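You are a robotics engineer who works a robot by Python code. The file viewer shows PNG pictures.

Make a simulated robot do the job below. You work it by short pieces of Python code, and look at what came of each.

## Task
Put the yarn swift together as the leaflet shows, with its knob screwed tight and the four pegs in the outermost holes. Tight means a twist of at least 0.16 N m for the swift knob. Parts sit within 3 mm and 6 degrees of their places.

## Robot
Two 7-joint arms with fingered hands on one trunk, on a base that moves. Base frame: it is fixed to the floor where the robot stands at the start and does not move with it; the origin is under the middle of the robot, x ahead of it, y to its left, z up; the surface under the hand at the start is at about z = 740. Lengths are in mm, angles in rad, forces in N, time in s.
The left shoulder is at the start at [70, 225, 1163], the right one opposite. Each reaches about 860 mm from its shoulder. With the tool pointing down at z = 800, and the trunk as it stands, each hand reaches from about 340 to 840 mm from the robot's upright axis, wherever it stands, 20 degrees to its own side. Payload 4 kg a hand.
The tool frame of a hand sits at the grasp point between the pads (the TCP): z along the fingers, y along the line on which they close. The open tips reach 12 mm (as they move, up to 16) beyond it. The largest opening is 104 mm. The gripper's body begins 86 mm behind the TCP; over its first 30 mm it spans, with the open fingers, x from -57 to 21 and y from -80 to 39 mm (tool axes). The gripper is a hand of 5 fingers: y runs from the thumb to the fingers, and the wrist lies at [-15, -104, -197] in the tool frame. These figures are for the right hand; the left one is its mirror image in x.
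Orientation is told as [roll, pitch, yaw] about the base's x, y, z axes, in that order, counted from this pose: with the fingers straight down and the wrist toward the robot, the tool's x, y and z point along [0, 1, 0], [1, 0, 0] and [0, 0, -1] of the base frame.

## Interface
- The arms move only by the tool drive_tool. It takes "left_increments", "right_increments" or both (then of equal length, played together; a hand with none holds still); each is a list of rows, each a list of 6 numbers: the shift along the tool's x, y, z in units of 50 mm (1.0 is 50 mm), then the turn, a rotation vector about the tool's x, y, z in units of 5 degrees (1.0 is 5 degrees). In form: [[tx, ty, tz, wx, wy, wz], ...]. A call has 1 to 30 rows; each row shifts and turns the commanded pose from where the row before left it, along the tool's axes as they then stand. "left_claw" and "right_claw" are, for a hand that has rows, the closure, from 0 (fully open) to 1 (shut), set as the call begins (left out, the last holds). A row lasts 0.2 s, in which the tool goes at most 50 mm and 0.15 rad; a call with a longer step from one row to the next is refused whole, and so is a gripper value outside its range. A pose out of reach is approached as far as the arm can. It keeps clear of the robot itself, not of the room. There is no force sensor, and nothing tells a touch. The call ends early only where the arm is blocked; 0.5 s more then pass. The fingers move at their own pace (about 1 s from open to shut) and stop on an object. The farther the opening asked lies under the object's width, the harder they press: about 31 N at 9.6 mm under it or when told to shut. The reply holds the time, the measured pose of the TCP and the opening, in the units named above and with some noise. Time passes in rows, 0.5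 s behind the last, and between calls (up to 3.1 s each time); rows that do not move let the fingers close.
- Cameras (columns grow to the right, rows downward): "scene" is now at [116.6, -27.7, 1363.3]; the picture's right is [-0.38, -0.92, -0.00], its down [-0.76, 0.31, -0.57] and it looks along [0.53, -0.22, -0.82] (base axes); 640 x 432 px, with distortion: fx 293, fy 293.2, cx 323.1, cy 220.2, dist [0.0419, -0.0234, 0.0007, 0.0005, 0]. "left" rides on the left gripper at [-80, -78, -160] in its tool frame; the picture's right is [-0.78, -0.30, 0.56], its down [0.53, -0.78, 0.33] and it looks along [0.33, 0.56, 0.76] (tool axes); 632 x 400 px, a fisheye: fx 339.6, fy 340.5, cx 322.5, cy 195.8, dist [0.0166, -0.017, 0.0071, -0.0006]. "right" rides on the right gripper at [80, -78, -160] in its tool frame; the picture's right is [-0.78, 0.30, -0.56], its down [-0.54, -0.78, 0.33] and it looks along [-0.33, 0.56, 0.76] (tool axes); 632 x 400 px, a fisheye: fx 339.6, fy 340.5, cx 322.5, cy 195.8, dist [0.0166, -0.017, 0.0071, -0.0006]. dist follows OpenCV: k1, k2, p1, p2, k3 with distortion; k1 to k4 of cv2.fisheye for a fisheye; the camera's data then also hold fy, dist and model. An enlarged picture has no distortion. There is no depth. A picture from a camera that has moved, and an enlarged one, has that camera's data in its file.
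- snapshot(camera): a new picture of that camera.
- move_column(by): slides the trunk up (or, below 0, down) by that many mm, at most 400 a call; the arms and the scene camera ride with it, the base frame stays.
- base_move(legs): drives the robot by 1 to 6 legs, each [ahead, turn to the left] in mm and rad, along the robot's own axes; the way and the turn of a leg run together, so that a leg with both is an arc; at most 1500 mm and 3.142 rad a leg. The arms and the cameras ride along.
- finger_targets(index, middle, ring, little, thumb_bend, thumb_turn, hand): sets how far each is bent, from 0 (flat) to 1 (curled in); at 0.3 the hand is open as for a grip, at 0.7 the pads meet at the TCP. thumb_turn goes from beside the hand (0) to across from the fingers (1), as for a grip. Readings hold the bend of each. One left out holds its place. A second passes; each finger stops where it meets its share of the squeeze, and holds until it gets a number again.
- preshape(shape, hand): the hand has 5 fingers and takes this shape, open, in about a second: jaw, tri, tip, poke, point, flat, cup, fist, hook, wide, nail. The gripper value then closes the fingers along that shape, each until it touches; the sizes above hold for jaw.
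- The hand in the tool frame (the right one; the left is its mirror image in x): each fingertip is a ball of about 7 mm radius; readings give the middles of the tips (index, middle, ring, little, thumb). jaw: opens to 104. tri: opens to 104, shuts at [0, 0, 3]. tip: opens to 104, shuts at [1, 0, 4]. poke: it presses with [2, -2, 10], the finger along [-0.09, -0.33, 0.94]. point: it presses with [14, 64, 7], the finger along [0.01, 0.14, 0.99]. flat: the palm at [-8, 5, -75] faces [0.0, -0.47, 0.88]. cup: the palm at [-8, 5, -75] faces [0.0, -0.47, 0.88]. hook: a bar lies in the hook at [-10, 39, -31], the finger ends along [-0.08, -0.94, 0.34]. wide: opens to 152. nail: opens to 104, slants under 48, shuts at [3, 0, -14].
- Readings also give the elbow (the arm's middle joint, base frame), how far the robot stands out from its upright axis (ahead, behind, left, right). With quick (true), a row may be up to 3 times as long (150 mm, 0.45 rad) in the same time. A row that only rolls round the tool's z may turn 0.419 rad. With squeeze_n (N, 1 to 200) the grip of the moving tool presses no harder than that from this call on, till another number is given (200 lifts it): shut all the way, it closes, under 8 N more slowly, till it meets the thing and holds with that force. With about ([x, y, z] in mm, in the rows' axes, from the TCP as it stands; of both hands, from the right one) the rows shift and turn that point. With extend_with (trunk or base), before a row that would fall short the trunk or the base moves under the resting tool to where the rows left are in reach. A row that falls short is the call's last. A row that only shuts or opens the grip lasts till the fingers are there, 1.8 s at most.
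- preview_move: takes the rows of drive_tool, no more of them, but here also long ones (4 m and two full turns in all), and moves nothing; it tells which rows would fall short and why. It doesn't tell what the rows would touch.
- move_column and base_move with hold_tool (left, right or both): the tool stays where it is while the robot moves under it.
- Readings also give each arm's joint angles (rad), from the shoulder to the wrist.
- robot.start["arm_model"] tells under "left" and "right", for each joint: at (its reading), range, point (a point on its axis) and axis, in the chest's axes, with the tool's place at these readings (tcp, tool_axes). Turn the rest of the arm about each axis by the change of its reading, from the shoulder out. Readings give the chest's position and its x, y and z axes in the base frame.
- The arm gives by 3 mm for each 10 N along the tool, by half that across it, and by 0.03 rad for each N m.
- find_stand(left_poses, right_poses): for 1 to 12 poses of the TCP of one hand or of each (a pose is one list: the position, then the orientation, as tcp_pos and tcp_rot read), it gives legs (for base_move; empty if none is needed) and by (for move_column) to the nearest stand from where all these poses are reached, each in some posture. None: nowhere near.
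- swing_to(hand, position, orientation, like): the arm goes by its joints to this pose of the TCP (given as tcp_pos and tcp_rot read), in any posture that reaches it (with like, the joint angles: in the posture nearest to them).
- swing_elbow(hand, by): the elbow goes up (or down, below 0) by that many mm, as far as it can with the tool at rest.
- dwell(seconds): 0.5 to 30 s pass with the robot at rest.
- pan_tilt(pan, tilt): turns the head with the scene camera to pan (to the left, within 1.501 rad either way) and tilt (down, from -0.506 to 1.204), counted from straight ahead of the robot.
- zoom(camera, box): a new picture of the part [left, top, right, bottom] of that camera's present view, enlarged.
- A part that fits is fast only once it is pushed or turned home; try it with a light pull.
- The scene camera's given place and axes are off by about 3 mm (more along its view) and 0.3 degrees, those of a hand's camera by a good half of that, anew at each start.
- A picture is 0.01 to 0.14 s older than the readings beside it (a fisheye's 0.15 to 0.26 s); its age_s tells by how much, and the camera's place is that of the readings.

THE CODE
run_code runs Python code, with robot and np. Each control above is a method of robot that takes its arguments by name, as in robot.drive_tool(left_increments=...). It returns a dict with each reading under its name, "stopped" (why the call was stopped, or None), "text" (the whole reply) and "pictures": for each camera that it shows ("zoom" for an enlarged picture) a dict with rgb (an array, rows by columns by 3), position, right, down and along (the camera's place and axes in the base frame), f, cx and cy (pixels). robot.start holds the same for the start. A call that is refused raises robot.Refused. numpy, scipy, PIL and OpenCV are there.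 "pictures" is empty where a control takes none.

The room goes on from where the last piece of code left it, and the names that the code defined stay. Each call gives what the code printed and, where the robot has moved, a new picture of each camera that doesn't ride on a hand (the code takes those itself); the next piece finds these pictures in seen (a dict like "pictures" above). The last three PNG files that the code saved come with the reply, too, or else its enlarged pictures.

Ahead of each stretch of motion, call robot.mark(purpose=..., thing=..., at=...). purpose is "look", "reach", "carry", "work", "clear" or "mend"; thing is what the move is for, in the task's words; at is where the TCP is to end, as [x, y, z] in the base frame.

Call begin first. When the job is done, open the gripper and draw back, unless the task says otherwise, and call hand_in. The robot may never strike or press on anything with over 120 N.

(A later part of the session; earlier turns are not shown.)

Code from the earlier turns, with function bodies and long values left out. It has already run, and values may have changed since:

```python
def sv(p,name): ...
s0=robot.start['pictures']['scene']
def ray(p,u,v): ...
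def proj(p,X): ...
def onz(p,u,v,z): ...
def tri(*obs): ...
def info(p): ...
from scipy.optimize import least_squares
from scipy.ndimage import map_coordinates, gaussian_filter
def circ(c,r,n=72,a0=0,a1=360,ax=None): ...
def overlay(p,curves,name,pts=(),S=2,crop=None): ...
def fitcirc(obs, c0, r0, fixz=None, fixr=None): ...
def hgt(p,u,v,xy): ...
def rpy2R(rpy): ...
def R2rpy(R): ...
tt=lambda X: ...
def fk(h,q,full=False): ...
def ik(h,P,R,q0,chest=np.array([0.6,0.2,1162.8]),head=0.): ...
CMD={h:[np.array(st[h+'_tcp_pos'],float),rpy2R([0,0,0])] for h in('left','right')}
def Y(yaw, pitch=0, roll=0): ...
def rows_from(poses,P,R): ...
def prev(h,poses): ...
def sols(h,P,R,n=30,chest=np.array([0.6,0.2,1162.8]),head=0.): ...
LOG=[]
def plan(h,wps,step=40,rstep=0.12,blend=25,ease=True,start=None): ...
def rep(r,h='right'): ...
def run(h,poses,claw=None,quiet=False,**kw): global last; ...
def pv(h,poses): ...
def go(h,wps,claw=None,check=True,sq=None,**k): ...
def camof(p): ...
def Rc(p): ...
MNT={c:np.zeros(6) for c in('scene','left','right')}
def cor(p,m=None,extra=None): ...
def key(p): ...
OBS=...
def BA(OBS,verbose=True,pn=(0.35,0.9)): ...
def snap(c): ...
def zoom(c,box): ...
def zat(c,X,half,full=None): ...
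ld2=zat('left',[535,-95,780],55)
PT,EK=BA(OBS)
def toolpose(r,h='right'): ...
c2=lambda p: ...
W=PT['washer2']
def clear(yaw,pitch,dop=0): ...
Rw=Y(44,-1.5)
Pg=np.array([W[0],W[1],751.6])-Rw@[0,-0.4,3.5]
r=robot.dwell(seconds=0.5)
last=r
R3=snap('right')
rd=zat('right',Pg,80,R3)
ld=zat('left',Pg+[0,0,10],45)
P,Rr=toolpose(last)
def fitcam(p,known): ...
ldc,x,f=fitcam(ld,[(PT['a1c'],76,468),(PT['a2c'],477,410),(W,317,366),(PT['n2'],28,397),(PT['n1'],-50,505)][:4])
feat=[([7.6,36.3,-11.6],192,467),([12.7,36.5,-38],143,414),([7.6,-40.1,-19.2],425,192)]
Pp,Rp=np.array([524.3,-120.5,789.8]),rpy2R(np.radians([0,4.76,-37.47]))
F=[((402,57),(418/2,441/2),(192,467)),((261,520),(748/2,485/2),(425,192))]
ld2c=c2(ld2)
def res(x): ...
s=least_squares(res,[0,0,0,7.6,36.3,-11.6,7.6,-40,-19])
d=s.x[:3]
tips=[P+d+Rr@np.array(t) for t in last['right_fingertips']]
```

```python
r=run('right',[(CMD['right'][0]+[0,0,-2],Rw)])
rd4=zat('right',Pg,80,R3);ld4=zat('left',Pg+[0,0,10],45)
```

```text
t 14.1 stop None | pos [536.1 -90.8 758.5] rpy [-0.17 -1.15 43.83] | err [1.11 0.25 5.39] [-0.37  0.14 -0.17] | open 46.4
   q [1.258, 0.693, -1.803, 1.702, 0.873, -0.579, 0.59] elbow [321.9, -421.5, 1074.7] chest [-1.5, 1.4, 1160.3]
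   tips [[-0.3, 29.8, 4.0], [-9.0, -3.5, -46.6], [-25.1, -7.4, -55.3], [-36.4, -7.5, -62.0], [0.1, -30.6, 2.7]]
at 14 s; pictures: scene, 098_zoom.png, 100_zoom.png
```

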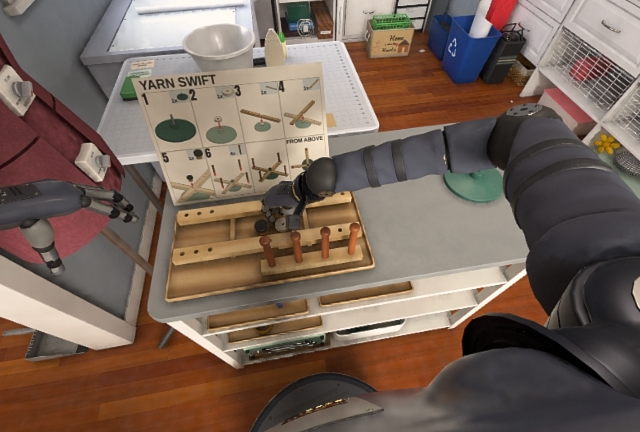

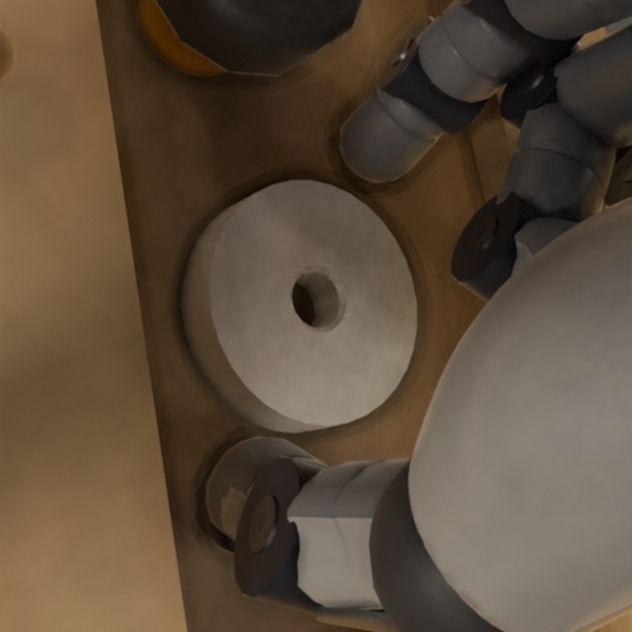

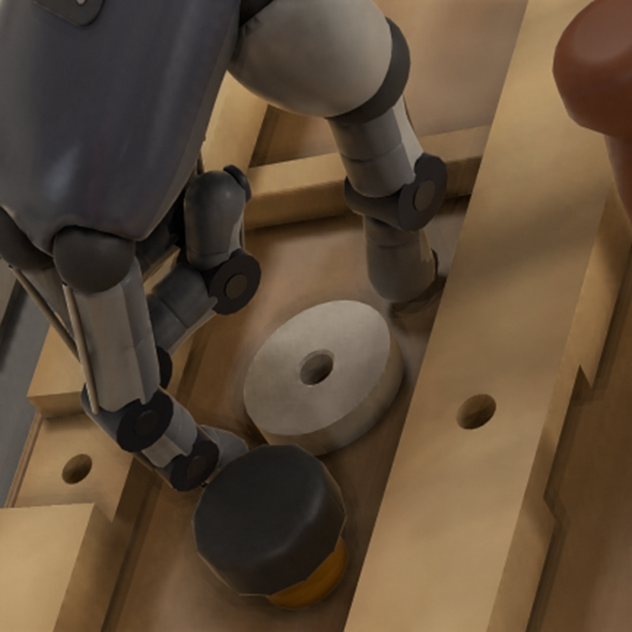

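```python
Rw=Y(44,0);Pg2=np.array([535.0,-91.0,757.6])
r=run('right',[(Pg2,Rw)])
r=run('right',[(Pg2,Rw)]*3,claw=1,squeeze_n=9)
rd=zat('right',Pg,60,R3)
robot.mark(purpose='carry',thing='washer',at=[480,-632,790])
r=run('right',[(Pg2+[0,0,z],Rw) for z in (6,14,26,42)])
rd5=zat('right',Pg,60,R3);ld5=zat('left',Pg+[0,0,42],45)
```

```text
t 14.8 stop None | pos [536.6 -90.3 756.7] rpy [ 0.  0. 44.] | err [ 1.6  0.7 -0.9] [0. 0. 0.] | open 45.5
   q [1.271, 0.686, -1.812, 1.698, 0.902, -0.595, 0.576] elbow [324.2, -416.9, 1075.3] chest [-0.8, 1.3, 1160.2]
   tips [[-0.3, 29.8, 4.0], [-9.0, -3.5, -46.6], [-25.1, -7.4, -55.3], [-36.4, -7.5, -62.0], [-0.2, -30.2, 3.2]]
t 16.1 stop None | pos [537.  -90.4 756.9] rpy [-0.06 -0.06 43.83] | err [ 2.   0.6 -0.7] [-0.   -0.08 -0.17] | open 31.8
   q [1.271, 0.688, -1.812, 1.698, 0.899, -0.595, 0.576] elbow [324.2, -416.9, 1075.3] chest [0.2, -1.0, 1161.6]
   tips [[1.3, 22.3, 3.5], [-9.3, -4.1, -50.7], [-25.6, -6.9, -59.3], [-36.4, -8.0, -65.7], [0.2, -23.7, 2.6]]
t 17.4 stop None | pos [536.4 -93.3 798.7] rpy [-0.23 -0.11 44.  ] | err [ 1.4 -2.3 -0.9] [-0.09 -0.24  0.  ] | open 29.8
   q [1.349, 0.717, -1.805, 1.766, 0.972, -0.649, 0.56] elbow [323.0, -426.6, 1101.7] chest [-0.1, 0.1, 1163.5]
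   tips [[0.4, 22.1, 4.7], [-8.9, -1.4, -59.6], [-25.3, -5.0, -64.7], [-36.9, -4.6, -70.7], [0.2, -23.7, 2.6]]
at 17 s; pictures: scene, 104_zoom.png, 106_zoom.png, 108_zoom.png
```

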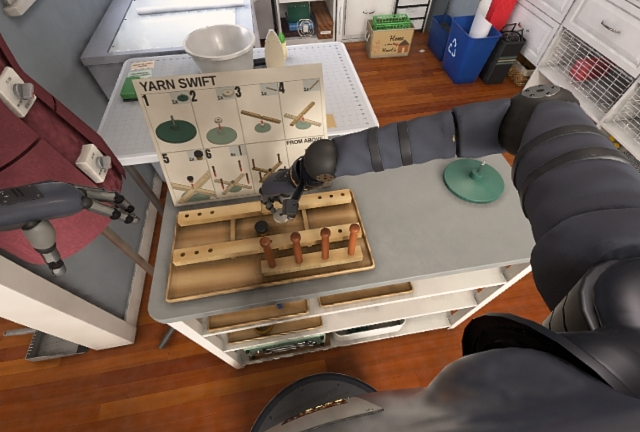

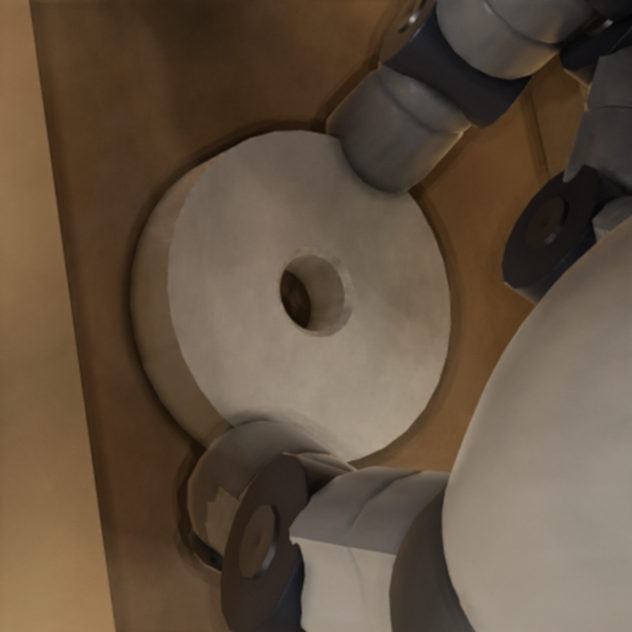

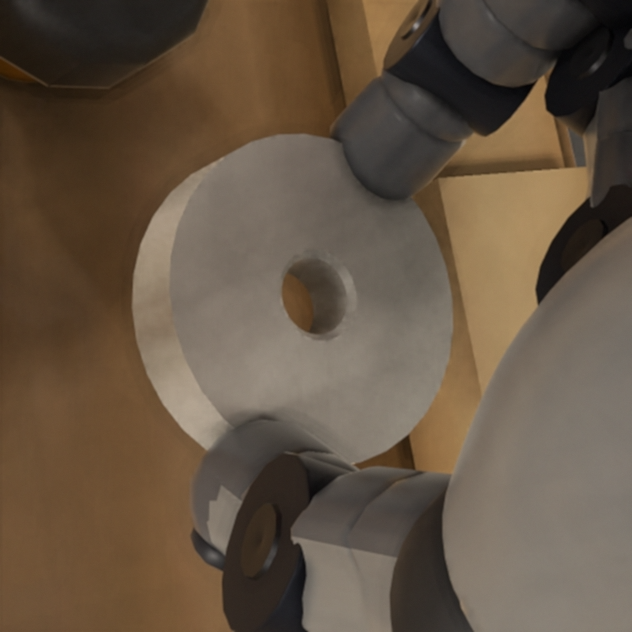

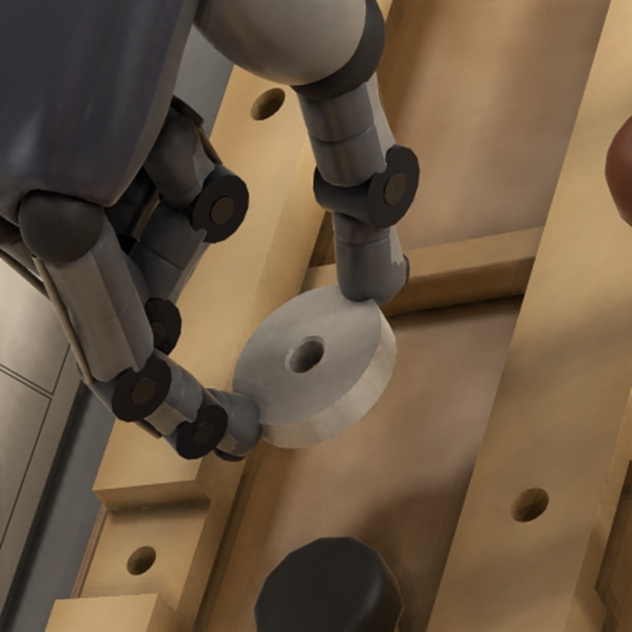

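```python
P,Rr=toolpose(last)
ldc,x,f=fitcam(ld5,[(PT['a1c'],141,561),(PT['a2c'],529,505),(PT['a1r3'],267,104),(PT['n2'],93,491),(PT['n3'],191,482)]);print(x,f)
X,e=tri((cor(rd5),319,297),(ldc,305,354));Wt=Rr.T@(X-P);print('washer in tool',Wt,e)
# edge based circle fitting
def edges(p,c,r,ax=None,n=72,win=8,sign=0,mask=None,a0=0,a1=360):
    im=gaussian_filter(np.asarray(p['rgb']).astype(float),(0.8,0.8,0))
    uv=proj(p,circ(c,r,n,a0,a1,ax)); uv2=proj(p,circ(c,r+0.1,n,a0,a1,ax)); tg=np.gradient(uv,axis=0); nn=np.stack([tg[:,1],-tg[:,0]],1); nn/=np.linalg.norm(nn,axis=1)[:,None]
    nn*=np.sign(((uv2-uv)*nn).sum(1))[:,None]; out=[]; s=np.arange(-win,win+.01,0.25)
    for a,b in zip(uv,nn):
        if mask is not None and not mask(*a): continue
        q=a+np.outer(s,b)
        if q.min()<1 or q[:,0].max()>im.shape[1]-2 or q[:,1].max()>im.shape[0]-2: continue
        v=np.stack([map_coordinates(im[...,k],[q[:,1],q[:,0]],order=3,prefilter=False) for k in range(3)],1); g=np.gradient(v,axis=0)*4
        m=np.linalg.norm(g,axis=1) if sign==0 else sign*g.mean(1)
        i=np.argmax(m)
        if 0<i<len(s)-1: out.append((q[i][0],q[i][1],m[i]))
    return np.array(out)
def fitc3(data,c0,r,ax0=(0,0,1.),free_ax=False,free_r=False):
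    rs=[ray(p,u,v) for p,E in data for u,v,_ in E]; O=np.array([a for a,b in rs]);D=np.array([b for a,b in rs])
    def un(x):
        ax=np.array(ax0,float)+(np.r_[x[3:5],0] if free_ax else 0);return x[:3],ax/np.linalg.norm(ax),(x[5] if free_r else r)
    def res(x):
        c,ax,rr=un(x);t=((c-O)@ax)/(D@ax);return np.r_[np.linalg.norm(O+D*t[:,None]-c,axis=1)-rr,1e-3*(x-x0)]
    x0=np.r_[c0,0,0,r];s=least_squares(res,x0,loss='cauchy',f_scale=0.15);return un(s.x)+(np.median(np.abs(s.fun)),)
c=X.copy();ax=np.array([0,0,1.])
for it in range(3):
    E1=edges(cor(rd5),c,19,ax,win=9);E2=edges(ldc,c,19,ax,win=5)
    c,ax,rr,m=fitc3([(cor(rd5),E1),(ldc,E2)],c,19,free_ax=True,free_r=True)
print(Rr.T@(c-P),Rr.T@ax,rr,m)
overlay(cor(rd5),[circ(c,rr,ax=ax),circ(c-9*ax,rr,ax=ax),circ(c,4.5,ax=ax),circ(c-9*ax,4.5,ax=ax)],'o1.png')
WT=(Rr.T@(c-P),Rr.T@ax)
SP=np.array([480.4,-631.8,818.4])
Rs=Y(0)
r=go('right',[([530,-150,870],Y(35)),(SP+[0,0,62],Rs)],step=45,blend=40)
R4=snap('right');rs1=zat('right',SP+[0,0,-12],60,R4);sv(rs1,'o2.png');ss1=zat('scene',SP+[0,0,10],32);sv(ss1,'o3.png')
```

```text
[-0.8   0.09 -0.13  2.36 -1.48  0.05] [-1.25 -0.04 -1.1   1.3  -0.88 -0.74 -1.74  0.62  4.86 -1.33]
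washer in tool [3.01 0.66 2.04] [1.06 1.06]
[2.63 1.12 2.8 ] [ 0.04 -0.05 -1.  ] 19.125699213329085 0.18566791109014957
t 20.6 stop None | pos [ 480.4 -631.9  881.6] rpy [ 0.06 -0.11  0.17] | err [-0.  -0.1  1.2] [ 0.06 -0.11  0.17] | open 29.7
   q [1.412, 1.571, -1.682, 1.335, 1.871, -0.688, -0.382] elbow [91.4, -556.0, 1159.0] chest [0.1, -0.2, 1163.3]
   tips [[0.4, 22.1, 4.7], [-8.9, -1.4, -59.6], [-25.3, -5.0, -64.7], [-36.9, -4.6, -70.7], [0.2, -23.7, 2.6]]
at 21 s; pictures: scene, o1.png, o2.png, o3.png
```

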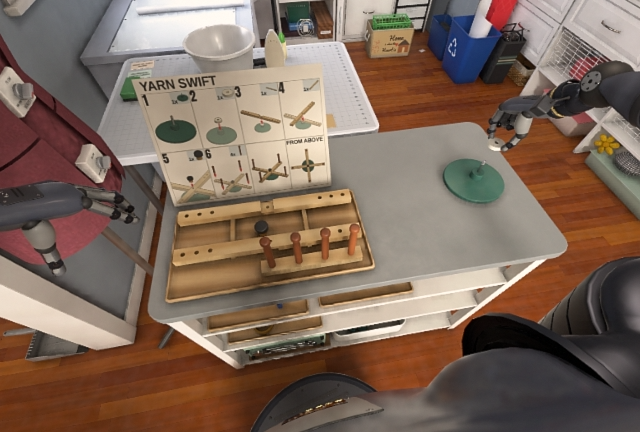

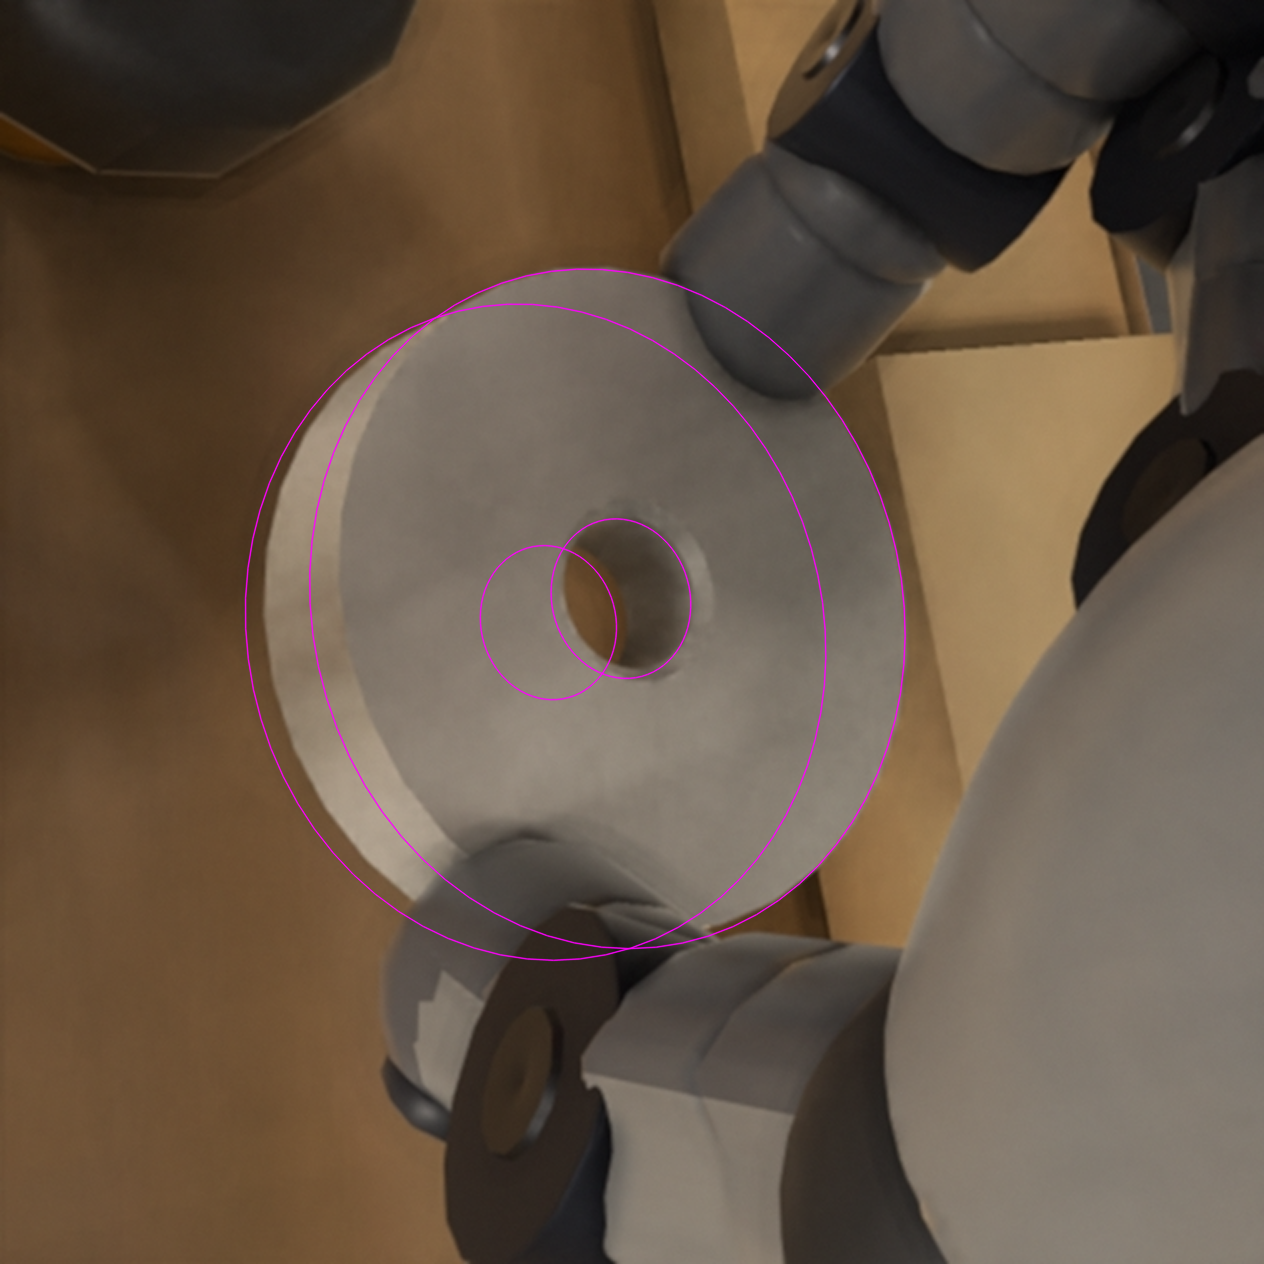

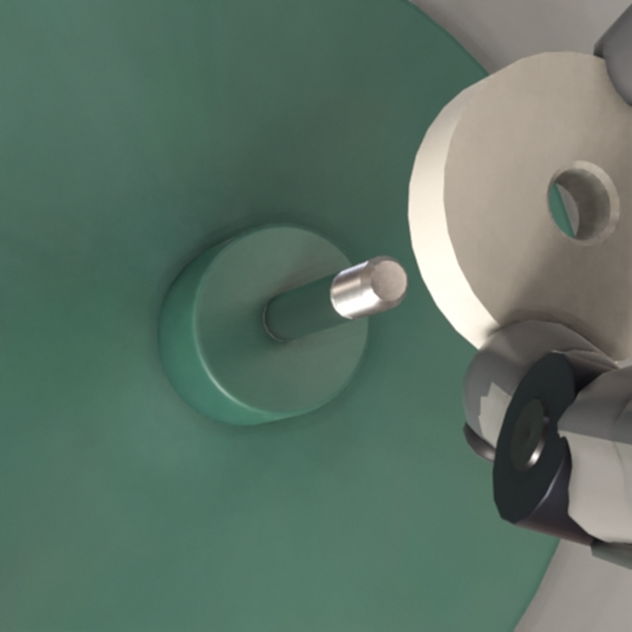

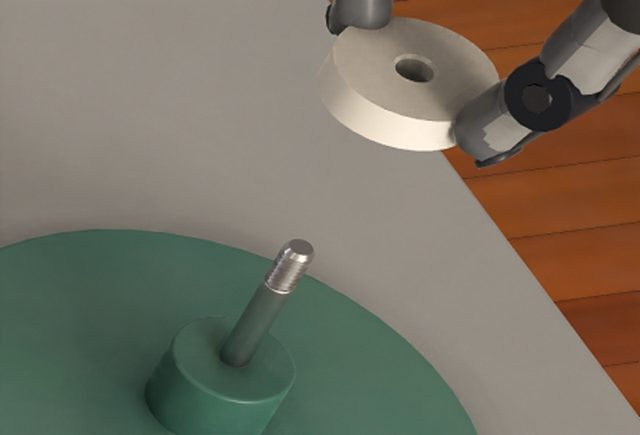

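```python
P,Rr=toolpose(last)
OBS['sptop']+=[(rs1,390,281),(ss1,301,246)]
rw=zat('right',P+[0,0,-4],50,R4);sw=zat('scene',P+[0,0,-4],22)
c=np.array([480.4,-632,778.3])
for it in range(3):
    E1=edges(cor(rs1),c,16,win=7);c,_,rr,m=fitc3([(cor(rs1),E1)],c,16)
print('boss by size',c,m)
u,v=proj(cor(rs1),c);OBS['spbase']+=[(rs1,u,v)];print(u,v)
OBS['wh']=[(rs1,583,203),(ss1,414,68)]
PT,EK=BA(OBS,verbose=False);print(MNT)
for n in('sptop','spthr','spbase','wh','washer2','a1c'):print(n,PT[n])
print('wh tool',Rr.T@(PT['wh']-P))
sv(rw,'o1.png');sv(sw,'o2.png')
overlay(c2(rs1),[circ(PT['spbase'],16),circ(PT['spbase'],4),circ(PT['sptop'],2.8),circ(PT['sptop']-[0,0,1.2],4)],'o3.png')
```

```text
boss by size [ 482.08 -635.12  773.96] 0.11334598502127413
282.56659308411076 319.44474939863073
{'scene': array([-0.88, -0.84,  2.13, -0.56,  1.26, -2.11]), 'left': array([ 0.46,  0.14, -0.75, -0.44,  1.37, -0.05]), 'right': array([ 1.22, -1.12,  2.21,  2.45,  0.9 , -1.38])}
sptop [ 481.58 -634.19  818.28]
spthr [ 481.43 -634.07  805.38]
spbase [ 481.01 -633.71  778.55]
wh [ 479.4  -630.44  880.57]
washer2 [534.81 -91.49 753.66]
a1c [592.57 -70.85 765.53]
wh tool [ 1.46 -1.    1.03]
at 21 s; pictures: o1.png, o2.png, o3.png
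```

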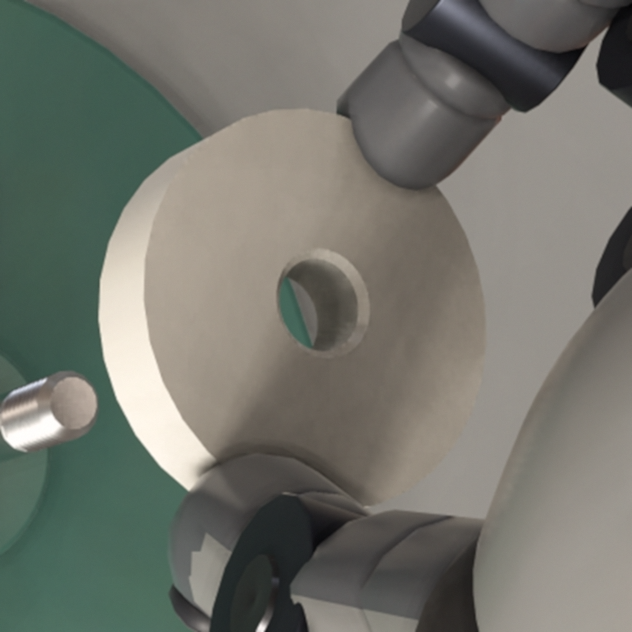

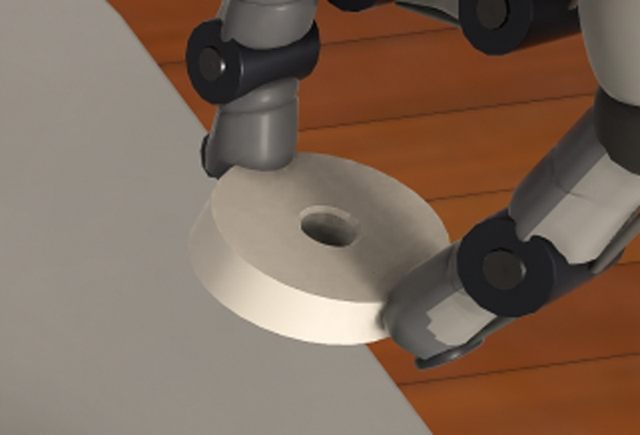

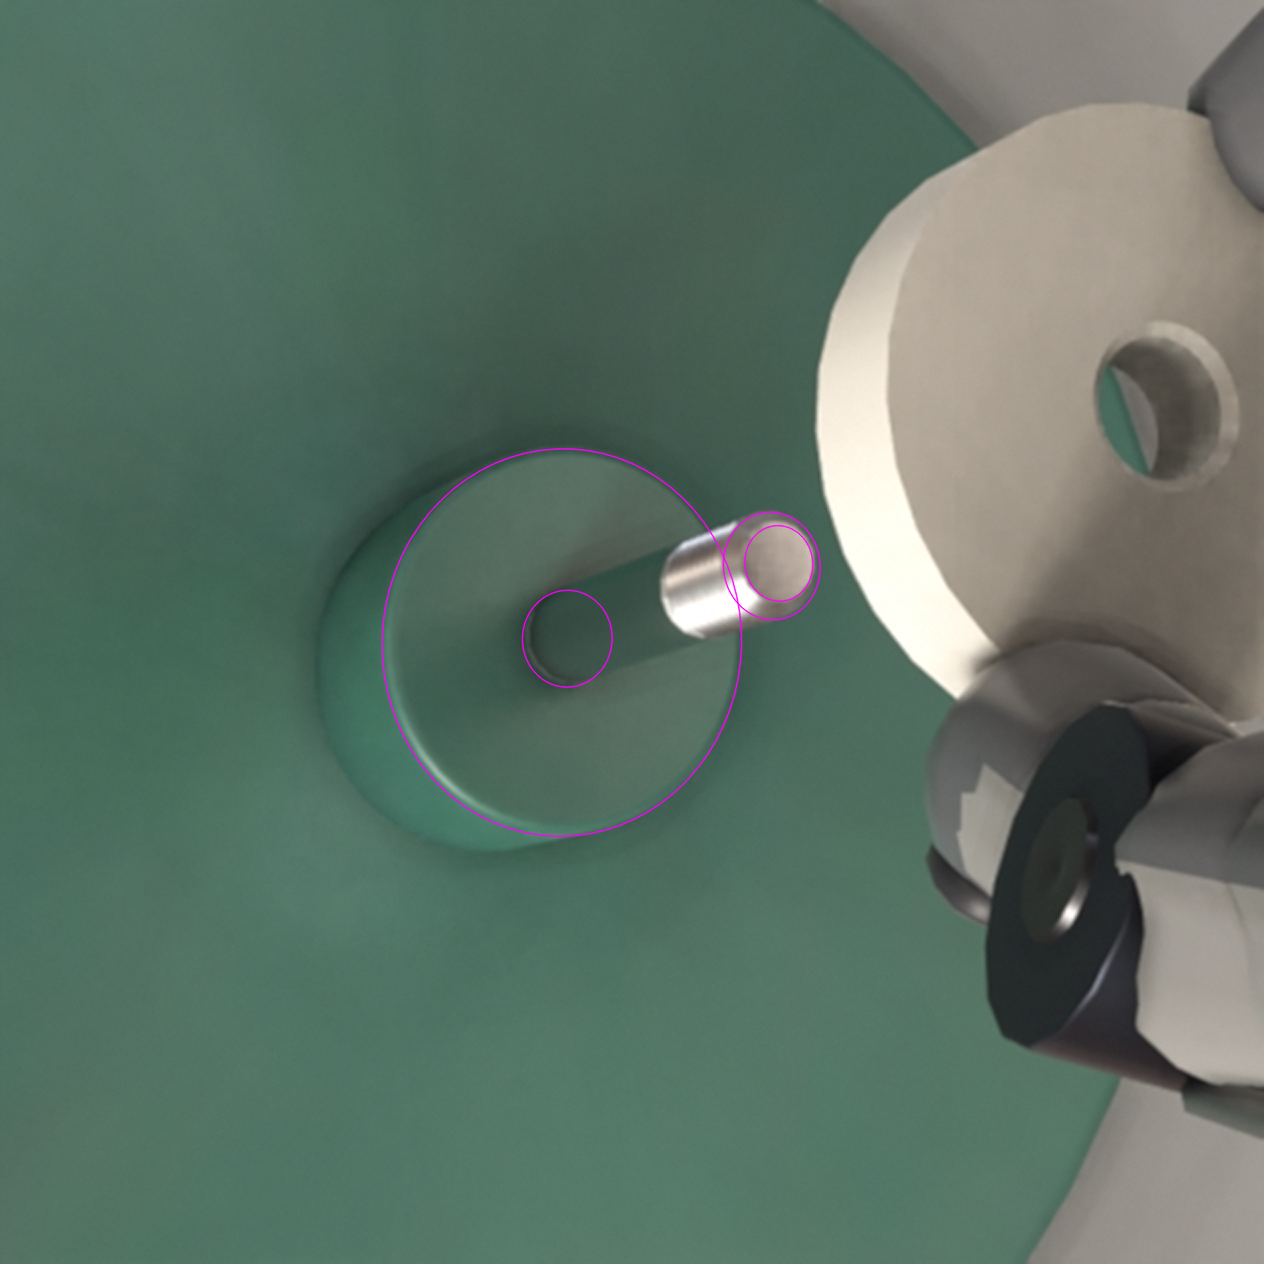

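```python
def refine(p,pts,win=3):
    # snap rough outline points to the strongest edge, along the normal from the points' centre
    im=gaussian_filter(np.asarray(p['rgb']).astype(float),(0.8,0.8,0));pts=np.array(pts,float);c=(pts.min(0)+pts.max(0))/2;out=[];s=np.arange(-win,win+.01,.25)
    for a in pts:
        b=(a-c)/np.linalg.norm(a-c);q=a+np.outer(s,b)
        v=np.stack([map_coordinates(im[...,k],[q[:,1],q[:,0]],order=3,prefilter=False) for k in range(3)],1);m=np.linalg.norm(np.gradient(v,axis=0),axis=1);i=np.argmax(m);out.append((*q[i],m[i]))
    return np.array(out)
E1=refine(rw,[(300,109),(262,113),(225,130),(155,215),(145,270),(148,330),(168,390),(200,442),(455,220),(475,265),(485,320),(482,375),(465,430),(425,483)])
E2=refine(sw,[(212,205),(222,240),(250,273),(290,293),(330,302),(370,302),(320,153),(360,162),(400,182),(432,208)])
for fr in(False,True):
    c,ax,rr,m=fitc3([(c2(rw),E1),(c2(sw),E2)],PT['wh'],19,free_ax=True,free_r=fr);print(c,Rr.T@(c-P),Rr.T@ax,rr,m)
c1,ax1,_,m=fitc3([(c2(rw),E1)],PT['wh'],19,free_ax=True);print('right only',Rr.T@(c1-P),Rr.T@ax1,m)
overlay(c2(rw),[circ(c,rr,ax=ax),circ(c-9*ax,rr,ax=ax),circ(c,5.2,ax=ax),circ(c-0.8*ax,4.4,ax=ax),circ(c-8.2*ax,4.4,ax=ax)],'o1.png')
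overlay(c2(sw),[circ(c,rr,ax=ax),circ(c-9*ax,rr,ax=ax),circ(c,5.2,ax=ax)],'o2.png')
```

```text
[ 479.27 -630.58  880.88] [ 1.32 -1.13  0.72] [-0.    0.04 -1.  ] 19 0.0388640759267993
[ 479.36 -630.41  880.86] [ 1.49 -1.04  0.74] [ 0.    0.02 -1.  ] 18.743901244991427 0.02593080728731678
right only [0.43 0.03 2.95] [ 0.    0.02 -1.  ] 0.01355345901923144
at 21 s; pictures: o1.png, o2.png
```

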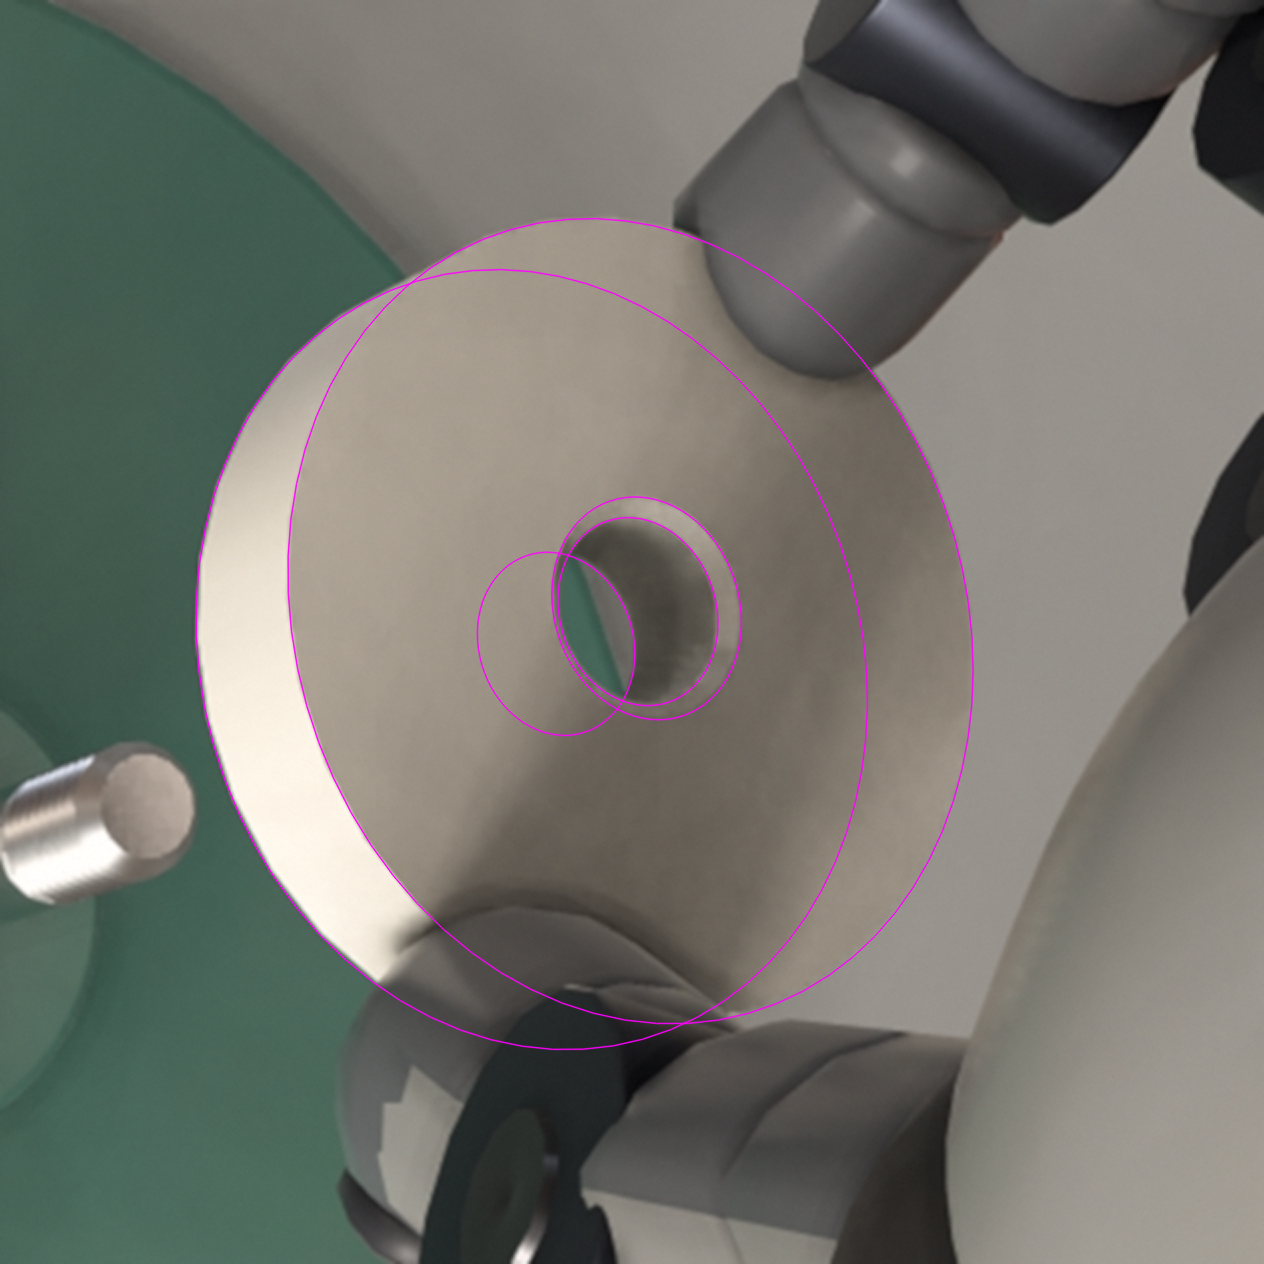

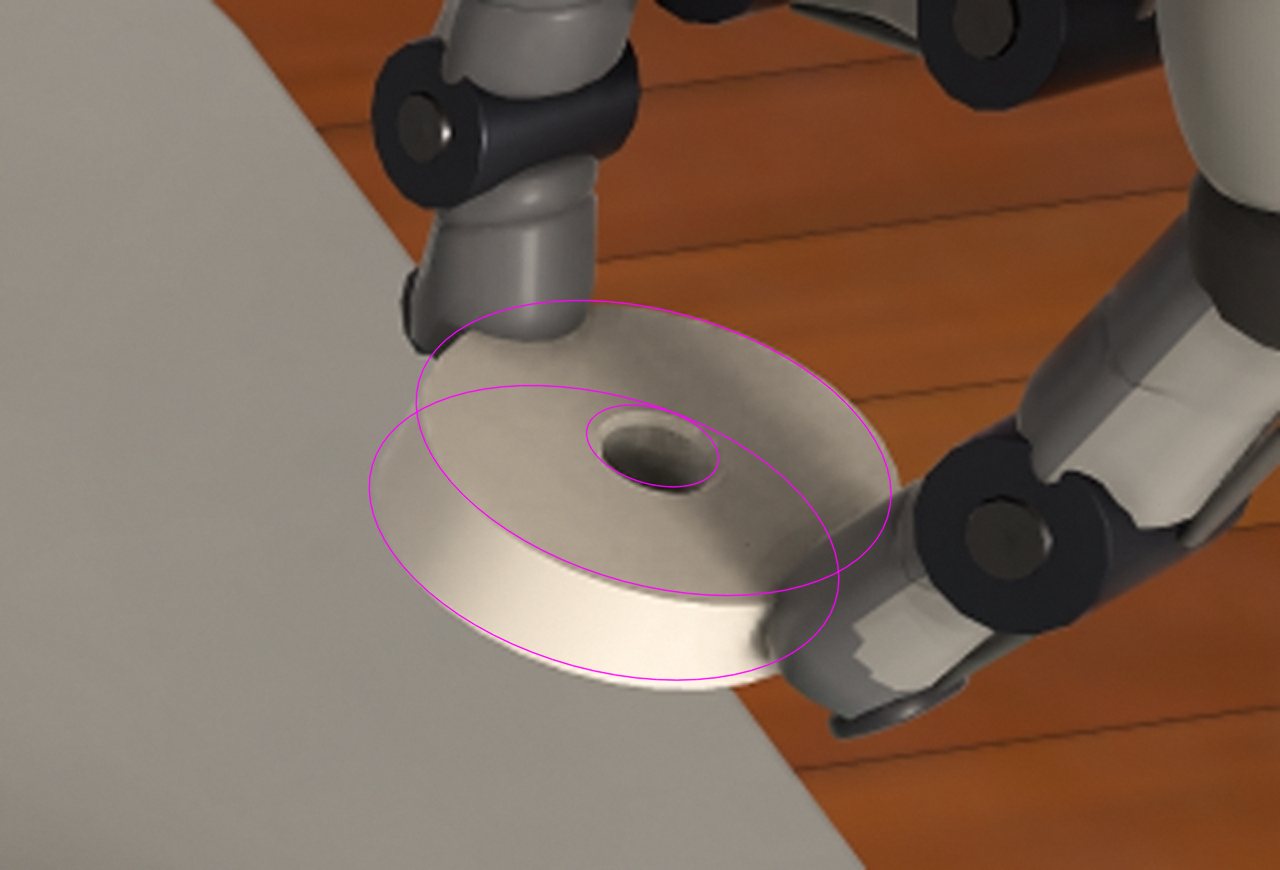

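```python
wt=np.array([0.8,-0.4,2.2]);SP=np.array([481.4,-634.0,818.3])
Pt=SP+[0,0,12]-Rs@wt-[0,0,0.8]
r=go('right',[(Pt+[0,0,10],Rs,25),(Pt,Rs,8)],blend=10)
P,Rr=toolpose(last)
rw2=zat('right',P+[0,0,-18],70,None);sw2=zat('scene',P+[0,0,-22],24)
for p,n in((rw2,'o1.png'),(sw2,'o2.png')):
    c=P+Rr@wt;overlay(cor(p),[circ(c,19),circ(c-[0,0,9],19),circ(PT['spbase'],16),circ(PT['spbase'],3.9),circ(PT['spthr'],3.9)],n)
```

```text
t 21.9 stop None | pos [ 481.7 -635.1  832.4] rpy [-0.06 -0.06  0.06] | err [-0.1 -0.3  0.7] [-0.06 -0.06  0.06] | open 29.7
   q [1.309, 1.51, -1.733, 1.257, 2.011, -0.557, -0.499] elbow [109.8, -550.6, 1149.6] chest [-0.1, -0.1, 1163.3]
   tips [[0.4, 22.1, 4.7], [-8.9, -1.4, -59.6], [-25.3, -5.0, -64.7], [-36.9, -4.6, -70.7], [0.2, -23.7, 2.6]]
at 22 s; pictures: scene, o1.png, o2.png
```

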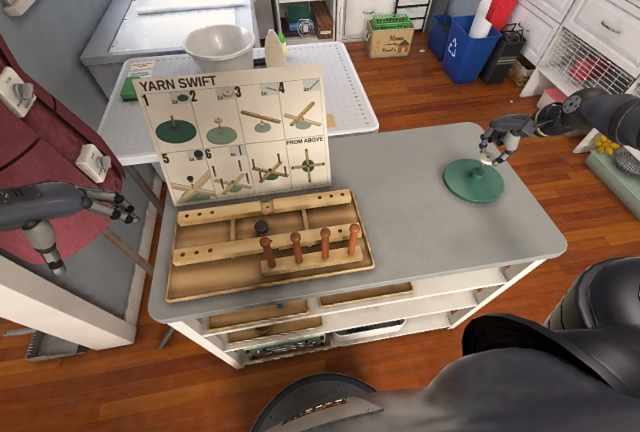

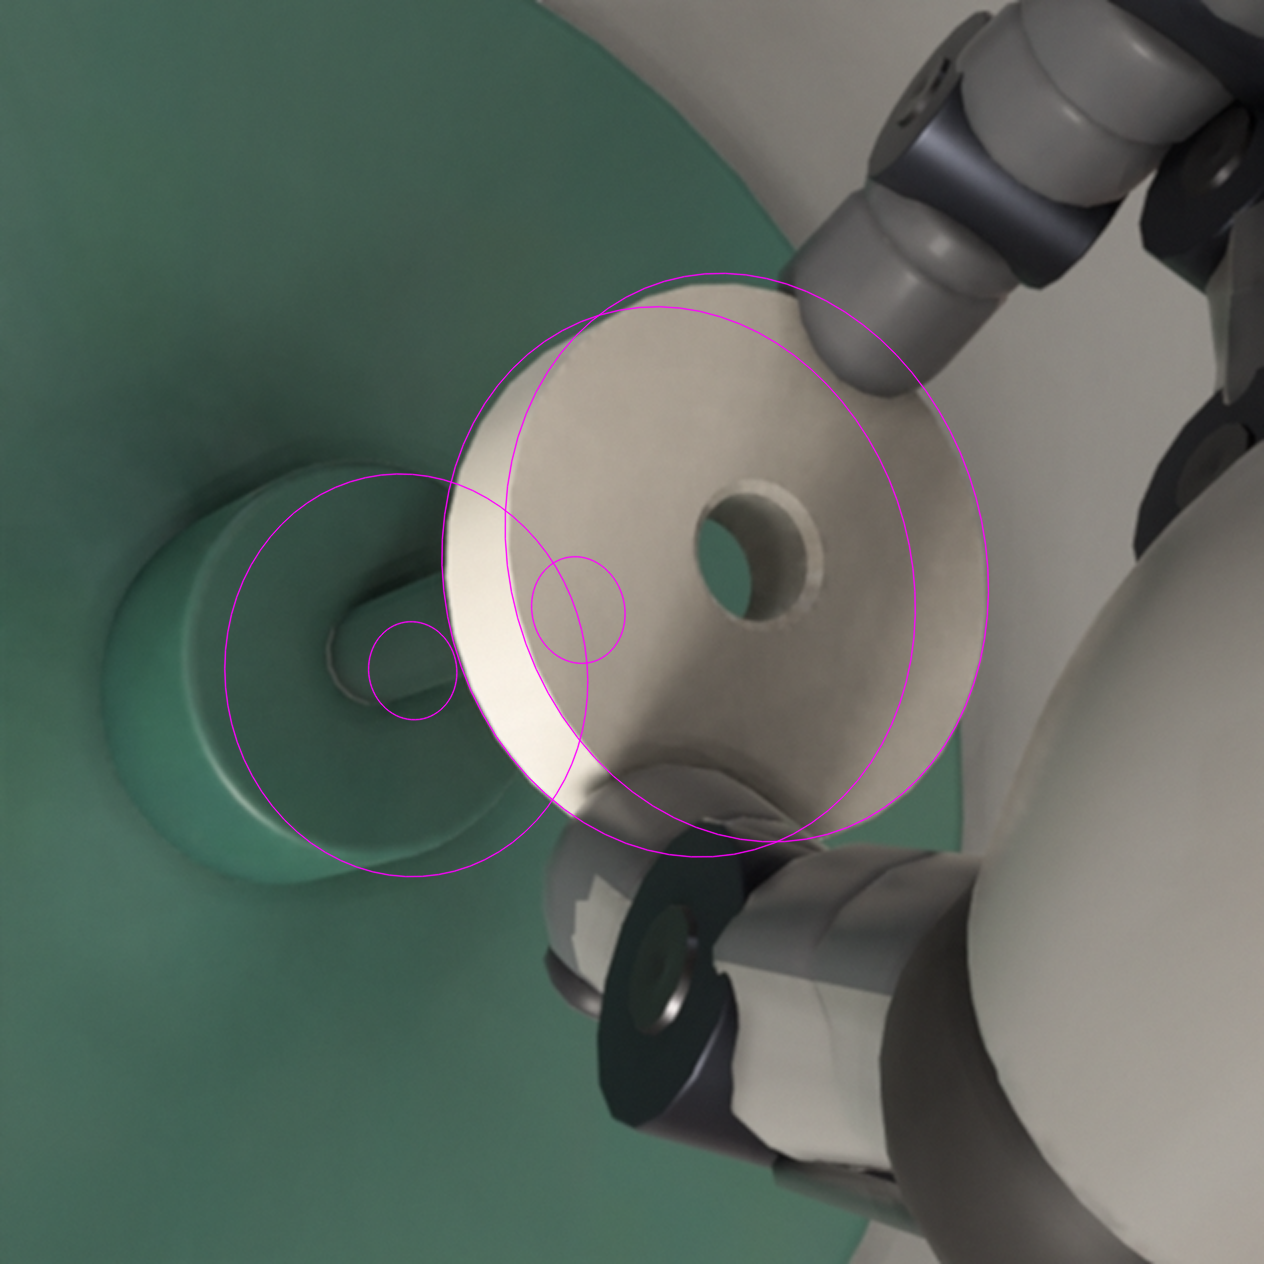

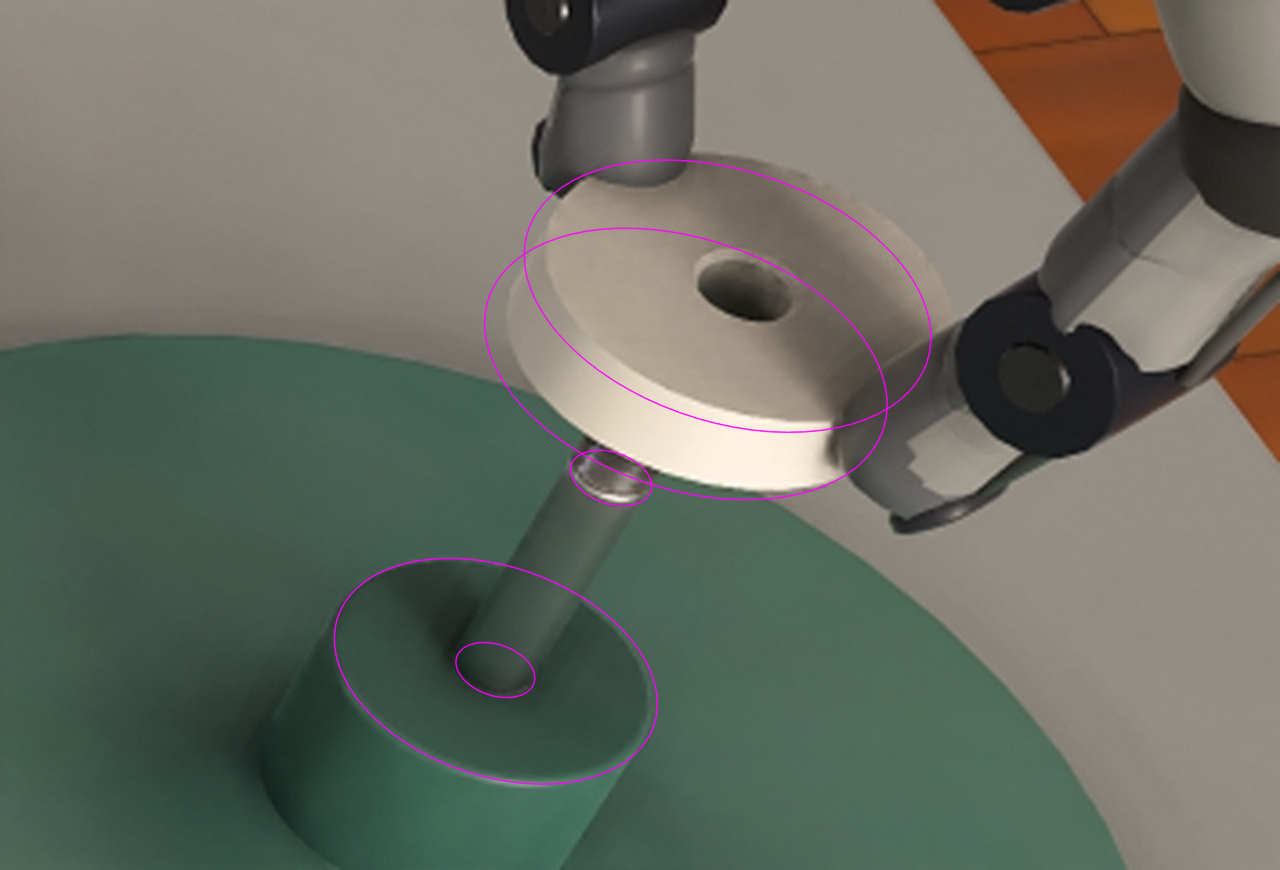

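```python
for k,v in EK.items(): print(k,v)
def autoc(p,c,r,ax=(0,0,1.),wins=(12,6,3),mask=None,a0=0,a1=360,fixz=True,sign=0):
    c=np.array(c,float)
    for w in wins:
        E=edges(p,c,r,None,win=w,mask=mask,a0=a0,a1=a1,sign=sign); rs=[ray(p,u,v) for u,v,_ in E]
        Q=np.array([o+d*(c[2]-o[2])/d[2] for o,d in rs])
        s=least_squares(lambda x:np.linalg.norm(Q[:,:2]-x[:2],axis=1)-x[2],[c[0],c[1],r],loss='cauchy',f_scale=0.15); c[:2]=s.x[:2]; rr=s.x[2]
    return c,rr,np.median(np.abs(s.fun))
# same feature (boss top rim) in the earlier and the present right view
b1=autoc(cor(rs1),PT['spbase'],15.8);print('boss, view 1',b1)
b2=autoc(cor(rw2),onz(cor(rw2),376/2,655/2,778.5),15.8,mask=lambda u,v:u<215 or v>400);print('boss, view 2',b2)
b3=autoc(cor(sw2),PT['spbase'],15.8);print('boss, scene',b3)
wr=onz(cor(rw2),759/2,552/2,830.2);ws=autoc(cor(sw2),onz(cor(sw2),748/2,287/2,830.2),19,wins=(4,3));print('washer right',wr,'scene',ws)
for z in (828,829,830,831,832,833):
    wr=onz(cor(rw2),759/2,552/2,z);w2=onz(cor(sw2),*proj(cor(sw2),ws[0]),z)
    print(z,'right says',(wr-b2[0])[:2],'scene says',(w2-b3[0])[:2])
```

```text
('left', np.float64(363.1), np.float64(235.3), np.float64(1119.2)) [-0.08  0.13 -0.02 -0.24 -0.32  0.16]
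('left', np.float64(363.6), np.float64(235.1), np.float64(1120.2)) [ 0.29  0.02 -0.01 -0.23  0.81 -0.2 ]
('left', np.float64(512.0), np.float64(-96.8), np.float64(1155.5)) [-0.15 -0.14  0.01  0.41 -0.22  0.03]
('right', np.float64(335.2), np.float64(-370.8), np.float64(1149.9)) [ 0.08 -0.02 -0.24  0.   -0.11  1.24]
('right', np.float64(401.0), np.float64(-553.0), np.float64(1041.5)) [-0.15  0.04  0.    0.05 -0.15  0.09]
('right', np.float64(519.9), np.float64(-18.6), np.float64(955.9)) [-0.1  -0.57 -0.    0.59 -0.15  0.23]
('right', np.float64(520.0), np.float64(-18.5), np.float64(955.5)) [ 0.06 -0.27 -0.04  0.75  0.3  -0.89]
('right', np.float64(528.1), np.float64(-21.9), np.float64(1080.6)) [ 0.2   1.13  0.37 -1.17  0.25 -0.81]
('scene', np.float64(116.6), np.float64(-27.7), np.float64(1363.3)) [-0.02 -0.    0.   -0.   -0.04  0.01]
('scene', np.float64(116.6), np.float64(-27.4), np.float64(1363.1)) [ 0.02  0.    0.   -0.01  0.09 -0.  ]
('scene', np.float64(116.9), np.float64(-27.8), np.float64(1364.1)) [-0.01 -0.01  0.    0.01 -0.04 -0.03]
boss, view 1 (array([ 481.04, -633.77,  778.55]), np.float64(15.65715096991488), np.float64(0.08274972736881736))
boss, view 2 (array([ 480.97, -630.21,  778.5 ]), np.float64(15.863821841683455), np.float64(0.07661165805265924))
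boss, scene (array([ 481.34, -633.26,  778.55]), np.float64(15.59667516262565), np.float64(0.1061096466733682))
washer right [ 481.02 -634.47  830.2 ] scene (array([ 481.46, -637.13,  830.2 ]), np.float64(19.028956468511133), np.float64(0.14118500933188294))
828 right says [ 1.09 -5.32] scene says [ 1.62 -6.39]
829 right says [ 0.62 -4.84] scene says [ 0.93 -5.25]
830 right says [ 0.14 -4.36] scene says [ 0.25 -4.1 ]
831 right says [-0.33 -3.88] scene says [-0.43 -2.96]
832 right says [-0.81 -3.39] scene says [-1.11 -1.82]
833 right says [-1.29 -2.91] scene says [-1.79 -0.67]
at 22 s; pictures: none, as the robot has not moved
```

```python
r=run('right',[(CMD['right'][0]+[-0.2,4.2,-0.5],Rs)])
def wcheck(z0):
    P,Rr=toolpose(last)
    a=zoom('right',rbox);b=zoom('scene',sbox)
    b2=autoc(cor(a),PT['spbase']+[0,3,0],15.8,mask=lambda u,v:u<215 or v>400,wins=(20,10,5,3));b3=autoc(cor(b),PT['spbase'],15.8,mask=lambda u,v:v>320 or u<200)
    ws=autoc(cor(b),b3[0]*[1,1,0]+[0,0,z0],19,wins=(8,4,3));print(b2,b3,ws)
    for z in (z0-1,z0,z0+1):
        wr=onz(cor(a),759/2,552/2,z);w2=onz(cor(b),*proj(cor(b),ws[0]),z)
        print(z,'right says',(wr-b2[0])[:2],'scene says',(w2-b3[0])[:2])
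    overlay(cor(a),[circ(b2[0],15.8)],'o1.png',S=1);overlay(cor(b),[circ(b3[0],15.8),circ(ws[0],19)],'o2.png')
    return a,b
u,v=proj(cor(R4),toolpose(LOG[-3])[0]*0+np.array([480.4,-631.9,881.6-18]));rbox=[u-70,v-70,u+70,v+70]
u,v=proj(cor(s0),np.array([481.7,-635.1,810.4]));sbox=[u-24,v-16.3,u+24,v+16.3]
a,b=wcheck(829.6);print(a['cx'],a['cy'],rw2['cx'],rw2['cy'])
```

```text
t 22.4 stop None | pos [ 481.4 -629.8  832.5] rpy [-0.06 -0.06  0.17] | err [-0.2  0.8  1.3] [-0.06 -0.06  0.17] | open 29.7
   q [1.309, 1.515, -1.735, 1.279, 1.984, -0.55, -0.469] elbow [102.8, -552.5, 1147.5] chest [-0.2, 0.1, 1163.3]
   tips [[0.4, 22.1, 4.7], [-8.9, -1.4, -59.6], [-25.3, -5.0, -64.7], [-36.9, -4.6, -70.7], [0.2, -23.7, 2.6]]
(array([ 482.38, -626.32,  778.55]), np.float64(15.759082499968686), np.float64(0.0847061209308606)) (array([ 481.34, -633.27,  778.55]), np.float64(15.614069419984585), np.float64(0.10337640322289232)) (array([ 481.11, -631.74,  829.6 ]), np.float64(19.05243346568516), np.float64(0.1321748473450981))
828.6 right says [ 0.52 -3.85] scene says [0.45 0.4 ]
829.6 right says [ 0.05 -3.37] scene says [-0.23  1.54]
830.6 right says [-0.43 -2.89] scene says [-0.91  2.67]
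433.4 3.0 433.5 7.4
at 22 s; pictures: scene, o1.png, o2.png
```

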